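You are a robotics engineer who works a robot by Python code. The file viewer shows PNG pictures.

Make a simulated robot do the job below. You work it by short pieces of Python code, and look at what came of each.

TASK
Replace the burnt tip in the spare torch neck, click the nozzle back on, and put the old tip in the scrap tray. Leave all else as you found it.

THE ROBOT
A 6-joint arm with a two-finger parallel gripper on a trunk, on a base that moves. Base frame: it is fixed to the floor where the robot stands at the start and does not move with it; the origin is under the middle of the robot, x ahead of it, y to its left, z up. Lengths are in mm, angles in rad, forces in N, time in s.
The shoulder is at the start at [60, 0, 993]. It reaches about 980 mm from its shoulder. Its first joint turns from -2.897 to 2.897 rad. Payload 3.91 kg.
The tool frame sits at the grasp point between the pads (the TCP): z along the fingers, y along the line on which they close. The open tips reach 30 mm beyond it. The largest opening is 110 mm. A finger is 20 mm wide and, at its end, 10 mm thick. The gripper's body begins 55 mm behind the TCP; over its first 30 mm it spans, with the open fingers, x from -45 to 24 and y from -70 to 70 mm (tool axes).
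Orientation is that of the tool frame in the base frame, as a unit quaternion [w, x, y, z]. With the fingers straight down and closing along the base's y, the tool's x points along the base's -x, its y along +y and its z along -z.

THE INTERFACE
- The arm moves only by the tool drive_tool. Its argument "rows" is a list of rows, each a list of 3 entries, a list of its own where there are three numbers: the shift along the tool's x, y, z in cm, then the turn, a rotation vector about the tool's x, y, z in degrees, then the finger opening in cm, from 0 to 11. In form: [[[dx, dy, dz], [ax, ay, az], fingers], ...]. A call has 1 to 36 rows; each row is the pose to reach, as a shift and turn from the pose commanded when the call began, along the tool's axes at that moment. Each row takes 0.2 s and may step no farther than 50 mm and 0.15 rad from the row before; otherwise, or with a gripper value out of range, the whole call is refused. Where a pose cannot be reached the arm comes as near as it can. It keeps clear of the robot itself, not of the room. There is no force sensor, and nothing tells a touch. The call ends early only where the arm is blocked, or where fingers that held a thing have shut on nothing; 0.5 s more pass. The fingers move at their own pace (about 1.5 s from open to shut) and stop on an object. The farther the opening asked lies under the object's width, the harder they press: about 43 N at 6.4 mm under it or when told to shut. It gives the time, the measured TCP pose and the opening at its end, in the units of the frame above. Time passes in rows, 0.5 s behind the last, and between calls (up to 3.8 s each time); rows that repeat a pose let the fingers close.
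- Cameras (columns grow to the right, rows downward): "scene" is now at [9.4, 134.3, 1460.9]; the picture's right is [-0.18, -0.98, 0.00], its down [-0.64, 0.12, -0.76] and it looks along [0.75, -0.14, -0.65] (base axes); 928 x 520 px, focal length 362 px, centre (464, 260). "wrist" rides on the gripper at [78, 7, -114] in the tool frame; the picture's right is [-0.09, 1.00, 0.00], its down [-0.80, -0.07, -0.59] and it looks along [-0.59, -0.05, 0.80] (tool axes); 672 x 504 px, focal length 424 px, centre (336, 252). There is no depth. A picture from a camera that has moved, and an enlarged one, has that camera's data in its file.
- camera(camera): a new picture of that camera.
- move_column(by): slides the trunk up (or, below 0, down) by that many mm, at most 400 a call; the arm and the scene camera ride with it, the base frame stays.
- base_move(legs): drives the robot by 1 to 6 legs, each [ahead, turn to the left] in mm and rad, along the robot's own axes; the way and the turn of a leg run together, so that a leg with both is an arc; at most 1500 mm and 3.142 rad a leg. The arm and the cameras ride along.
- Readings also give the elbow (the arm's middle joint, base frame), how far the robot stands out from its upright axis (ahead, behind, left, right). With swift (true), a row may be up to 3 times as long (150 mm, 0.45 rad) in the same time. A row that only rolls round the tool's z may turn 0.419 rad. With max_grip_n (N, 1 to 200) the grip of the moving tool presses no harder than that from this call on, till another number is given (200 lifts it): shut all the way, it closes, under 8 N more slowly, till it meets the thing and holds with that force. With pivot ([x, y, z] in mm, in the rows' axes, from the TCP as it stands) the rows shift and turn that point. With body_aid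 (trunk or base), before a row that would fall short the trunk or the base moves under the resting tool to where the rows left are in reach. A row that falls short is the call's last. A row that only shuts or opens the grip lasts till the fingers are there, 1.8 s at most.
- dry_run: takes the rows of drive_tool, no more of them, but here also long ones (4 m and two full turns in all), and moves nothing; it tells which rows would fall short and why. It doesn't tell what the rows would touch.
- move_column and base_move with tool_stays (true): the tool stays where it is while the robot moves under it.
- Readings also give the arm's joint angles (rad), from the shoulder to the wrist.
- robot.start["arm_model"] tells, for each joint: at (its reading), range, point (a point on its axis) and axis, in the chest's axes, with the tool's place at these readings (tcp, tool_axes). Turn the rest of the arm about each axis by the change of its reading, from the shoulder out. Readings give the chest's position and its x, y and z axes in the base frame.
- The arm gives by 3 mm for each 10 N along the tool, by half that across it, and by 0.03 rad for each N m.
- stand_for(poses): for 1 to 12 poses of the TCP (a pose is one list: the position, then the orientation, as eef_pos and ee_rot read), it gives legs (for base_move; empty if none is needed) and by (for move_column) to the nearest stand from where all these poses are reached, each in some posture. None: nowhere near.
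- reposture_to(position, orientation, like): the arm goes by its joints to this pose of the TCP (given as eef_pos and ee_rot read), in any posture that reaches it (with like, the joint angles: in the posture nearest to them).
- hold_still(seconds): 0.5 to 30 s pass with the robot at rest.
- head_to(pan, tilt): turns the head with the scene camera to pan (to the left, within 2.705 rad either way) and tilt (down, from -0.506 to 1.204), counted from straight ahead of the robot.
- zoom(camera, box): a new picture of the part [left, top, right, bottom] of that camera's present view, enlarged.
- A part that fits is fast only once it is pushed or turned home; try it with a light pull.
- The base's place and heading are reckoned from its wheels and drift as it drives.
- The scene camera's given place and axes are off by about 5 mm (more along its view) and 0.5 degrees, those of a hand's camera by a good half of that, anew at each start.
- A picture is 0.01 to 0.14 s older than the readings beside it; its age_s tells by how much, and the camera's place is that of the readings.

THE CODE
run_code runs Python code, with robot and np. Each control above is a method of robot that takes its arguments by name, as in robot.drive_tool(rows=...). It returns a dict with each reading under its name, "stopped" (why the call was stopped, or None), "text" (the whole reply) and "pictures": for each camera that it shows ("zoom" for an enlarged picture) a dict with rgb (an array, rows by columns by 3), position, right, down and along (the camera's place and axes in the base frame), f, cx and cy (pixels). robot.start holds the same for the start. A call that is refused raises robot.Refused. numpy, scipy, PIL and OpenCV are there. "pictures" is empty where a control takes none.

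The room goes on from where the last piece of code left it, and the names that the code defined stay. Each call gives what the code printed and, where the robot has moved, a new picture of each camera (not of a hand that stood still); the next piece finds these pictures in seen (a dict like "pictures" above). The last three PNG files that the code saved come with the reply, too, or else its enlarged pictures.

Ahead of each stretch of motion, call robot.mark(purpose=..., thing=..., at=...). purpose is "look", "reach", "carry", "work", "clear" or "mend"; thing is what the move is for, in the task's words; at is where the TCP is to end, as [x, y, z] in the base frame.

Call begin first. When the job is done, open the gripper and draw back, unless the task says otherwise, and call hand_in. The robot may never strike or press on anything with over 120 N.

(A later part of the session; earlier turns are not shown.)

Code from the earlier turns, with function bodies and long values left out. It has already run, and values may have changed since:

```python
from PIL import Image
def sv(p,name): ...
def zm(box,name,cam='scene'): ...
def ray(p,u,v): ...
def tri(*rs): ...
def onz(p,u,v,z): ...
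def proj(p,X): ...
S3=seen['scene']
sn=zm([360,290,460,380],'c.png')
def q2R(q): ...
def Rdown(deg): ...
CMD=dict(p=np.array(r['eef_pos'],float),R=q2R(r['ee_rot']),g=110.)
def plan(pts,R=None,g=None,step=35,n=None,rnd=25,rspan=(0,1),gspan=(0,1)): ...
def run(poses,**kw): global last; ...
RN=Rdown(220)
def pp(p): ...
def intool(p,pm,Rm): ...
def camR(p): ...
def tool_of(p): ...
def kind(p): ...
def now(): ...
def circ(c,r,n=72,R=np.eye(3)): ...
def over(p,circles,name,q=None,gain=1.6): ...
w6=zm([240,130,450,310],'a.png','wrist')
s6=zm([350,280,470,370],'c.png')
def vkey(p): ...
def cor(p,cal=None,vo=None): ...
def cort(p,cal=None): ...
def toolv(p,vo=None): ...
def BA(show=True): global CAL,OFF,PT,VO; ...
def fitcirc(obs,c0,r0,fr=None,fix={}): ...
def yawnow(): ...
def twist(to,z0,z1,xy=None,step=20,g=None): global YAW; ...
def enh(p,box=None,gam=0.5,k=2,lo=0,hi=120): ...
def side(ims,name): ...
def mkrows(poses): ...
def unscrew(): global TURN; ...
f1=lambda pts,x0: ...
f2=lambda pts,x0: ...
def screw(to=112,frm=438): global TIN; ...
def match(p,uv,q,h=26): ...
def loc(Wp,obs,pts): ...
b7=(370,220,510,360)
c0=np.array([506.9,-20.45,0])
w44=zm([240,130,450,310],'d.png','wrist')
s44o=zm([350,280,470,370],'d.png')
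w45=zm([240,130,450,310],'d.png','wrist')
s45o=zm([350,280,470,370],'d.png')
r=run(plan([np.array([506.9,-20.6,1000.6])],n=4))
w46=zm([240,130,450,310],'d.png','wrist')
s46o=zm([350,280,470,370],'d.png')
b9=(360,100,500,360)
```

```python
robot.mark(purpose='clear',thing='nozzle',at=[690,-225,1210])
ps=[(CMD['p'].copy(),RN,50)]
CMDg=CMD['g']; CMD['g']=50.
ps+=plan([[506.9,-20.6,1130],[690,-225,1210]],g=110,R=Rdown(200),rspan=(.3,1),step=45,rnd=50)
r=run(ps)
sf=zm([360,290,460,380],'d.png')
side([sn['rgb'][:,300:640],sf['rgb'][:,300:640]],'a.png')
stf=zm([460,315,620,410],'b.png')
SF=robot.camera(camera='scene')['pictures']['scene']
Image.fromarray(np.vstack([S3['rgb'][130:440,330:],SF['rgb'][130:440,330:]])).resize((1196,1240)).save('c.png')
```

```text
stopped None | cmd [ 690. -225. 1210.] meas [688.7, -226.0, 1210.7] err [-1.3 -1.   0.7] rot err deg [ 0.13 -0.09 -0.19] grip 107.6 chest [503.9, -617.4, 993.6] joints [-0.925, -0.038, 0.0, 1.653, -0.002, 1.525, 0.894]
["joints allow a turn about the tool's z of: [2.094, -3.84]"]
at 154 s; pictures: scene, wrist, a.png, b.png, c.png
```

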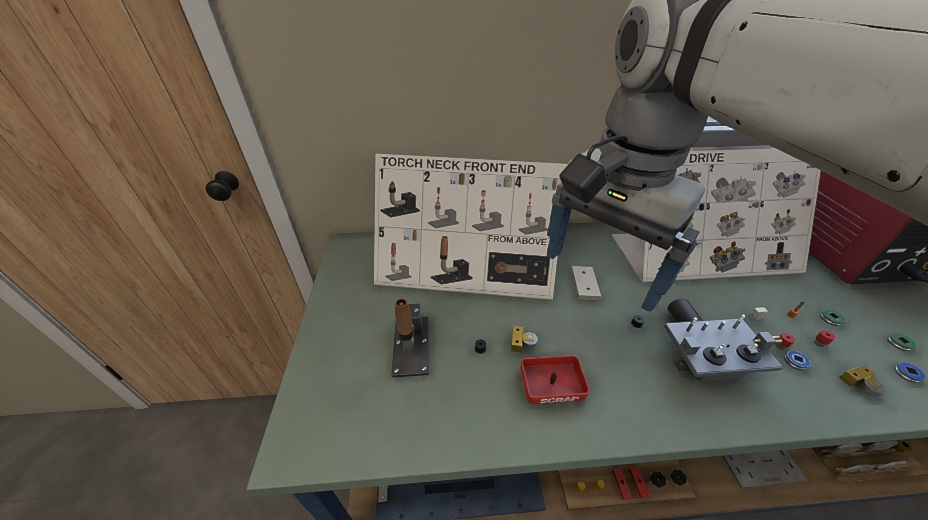

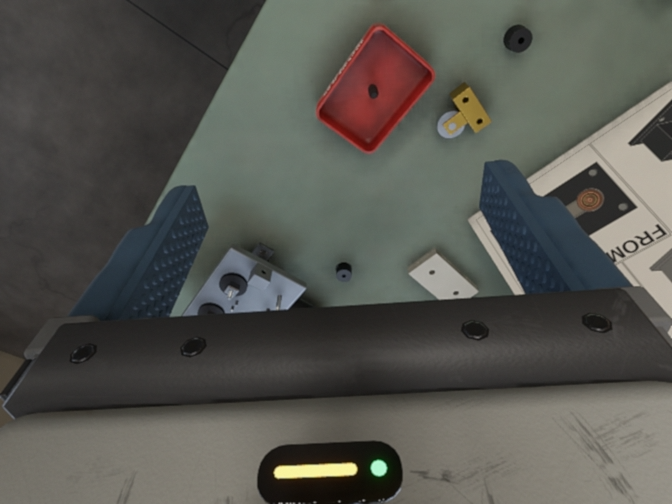

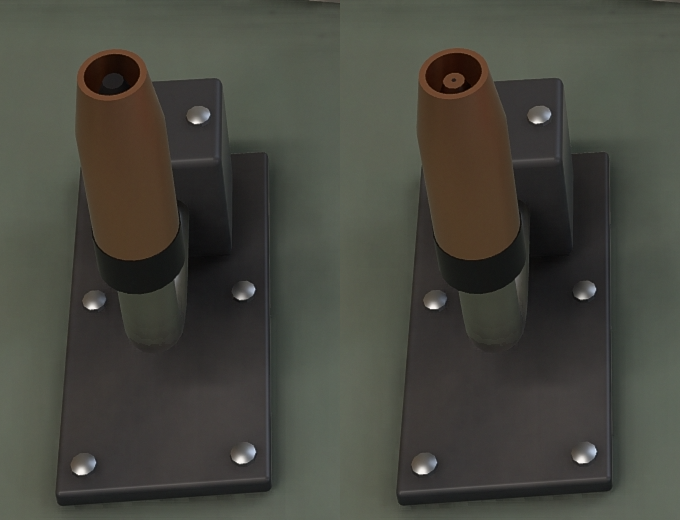

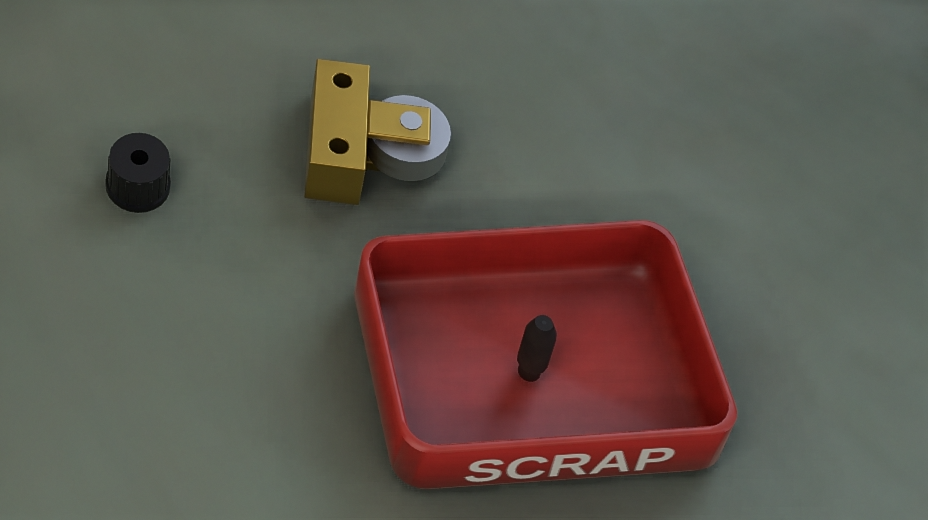

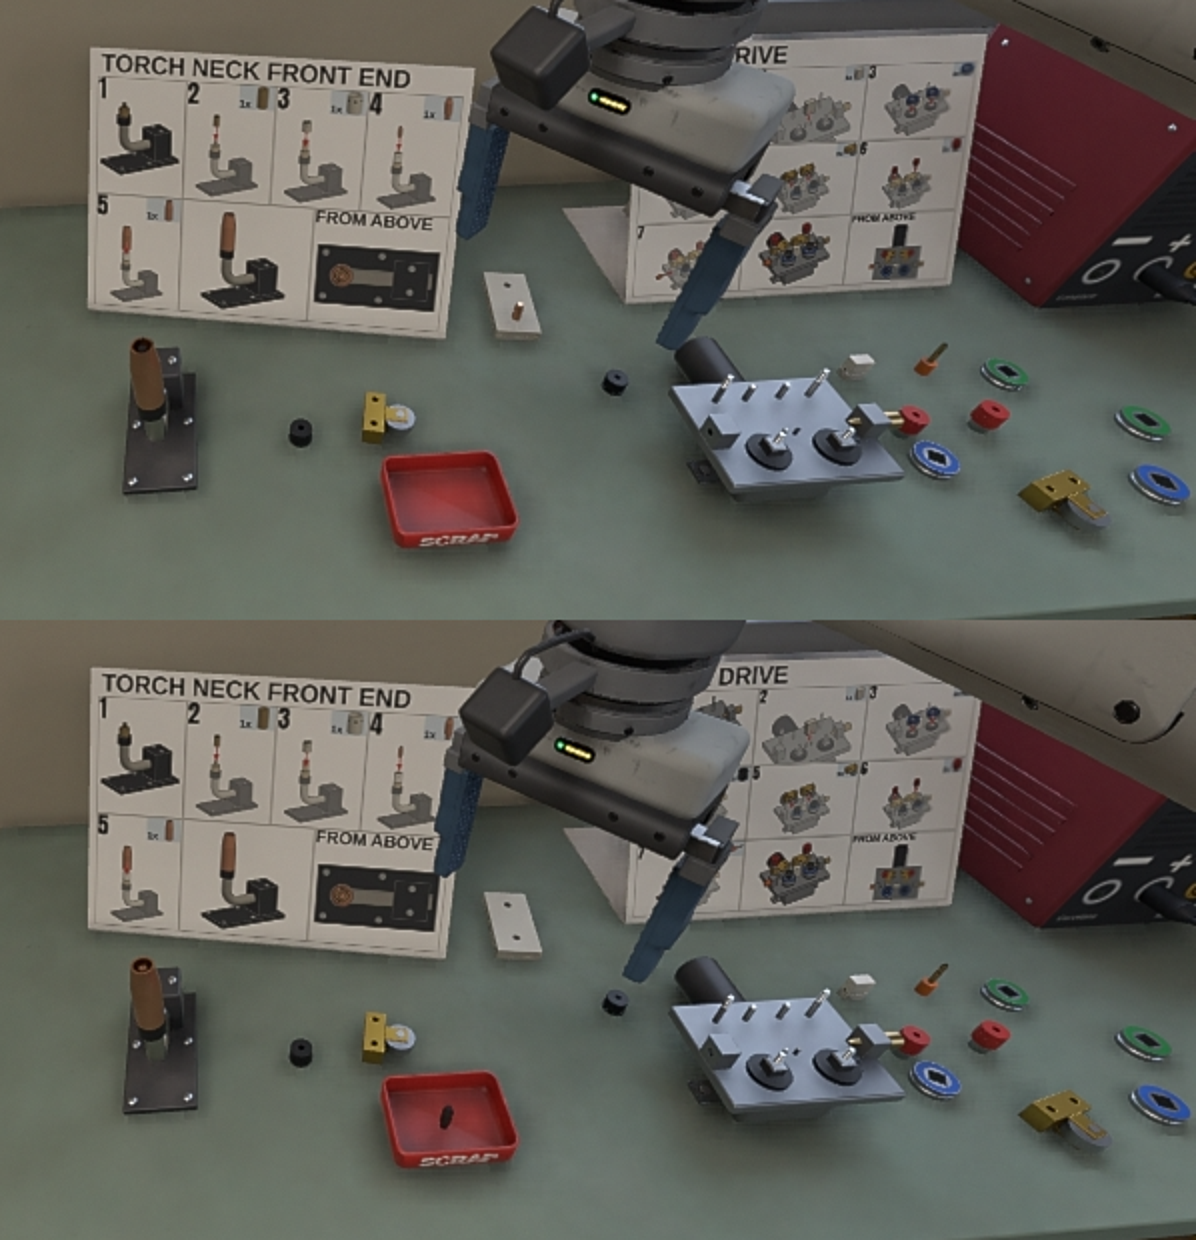

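Request:
hand_in()

```text
Handed in.
```

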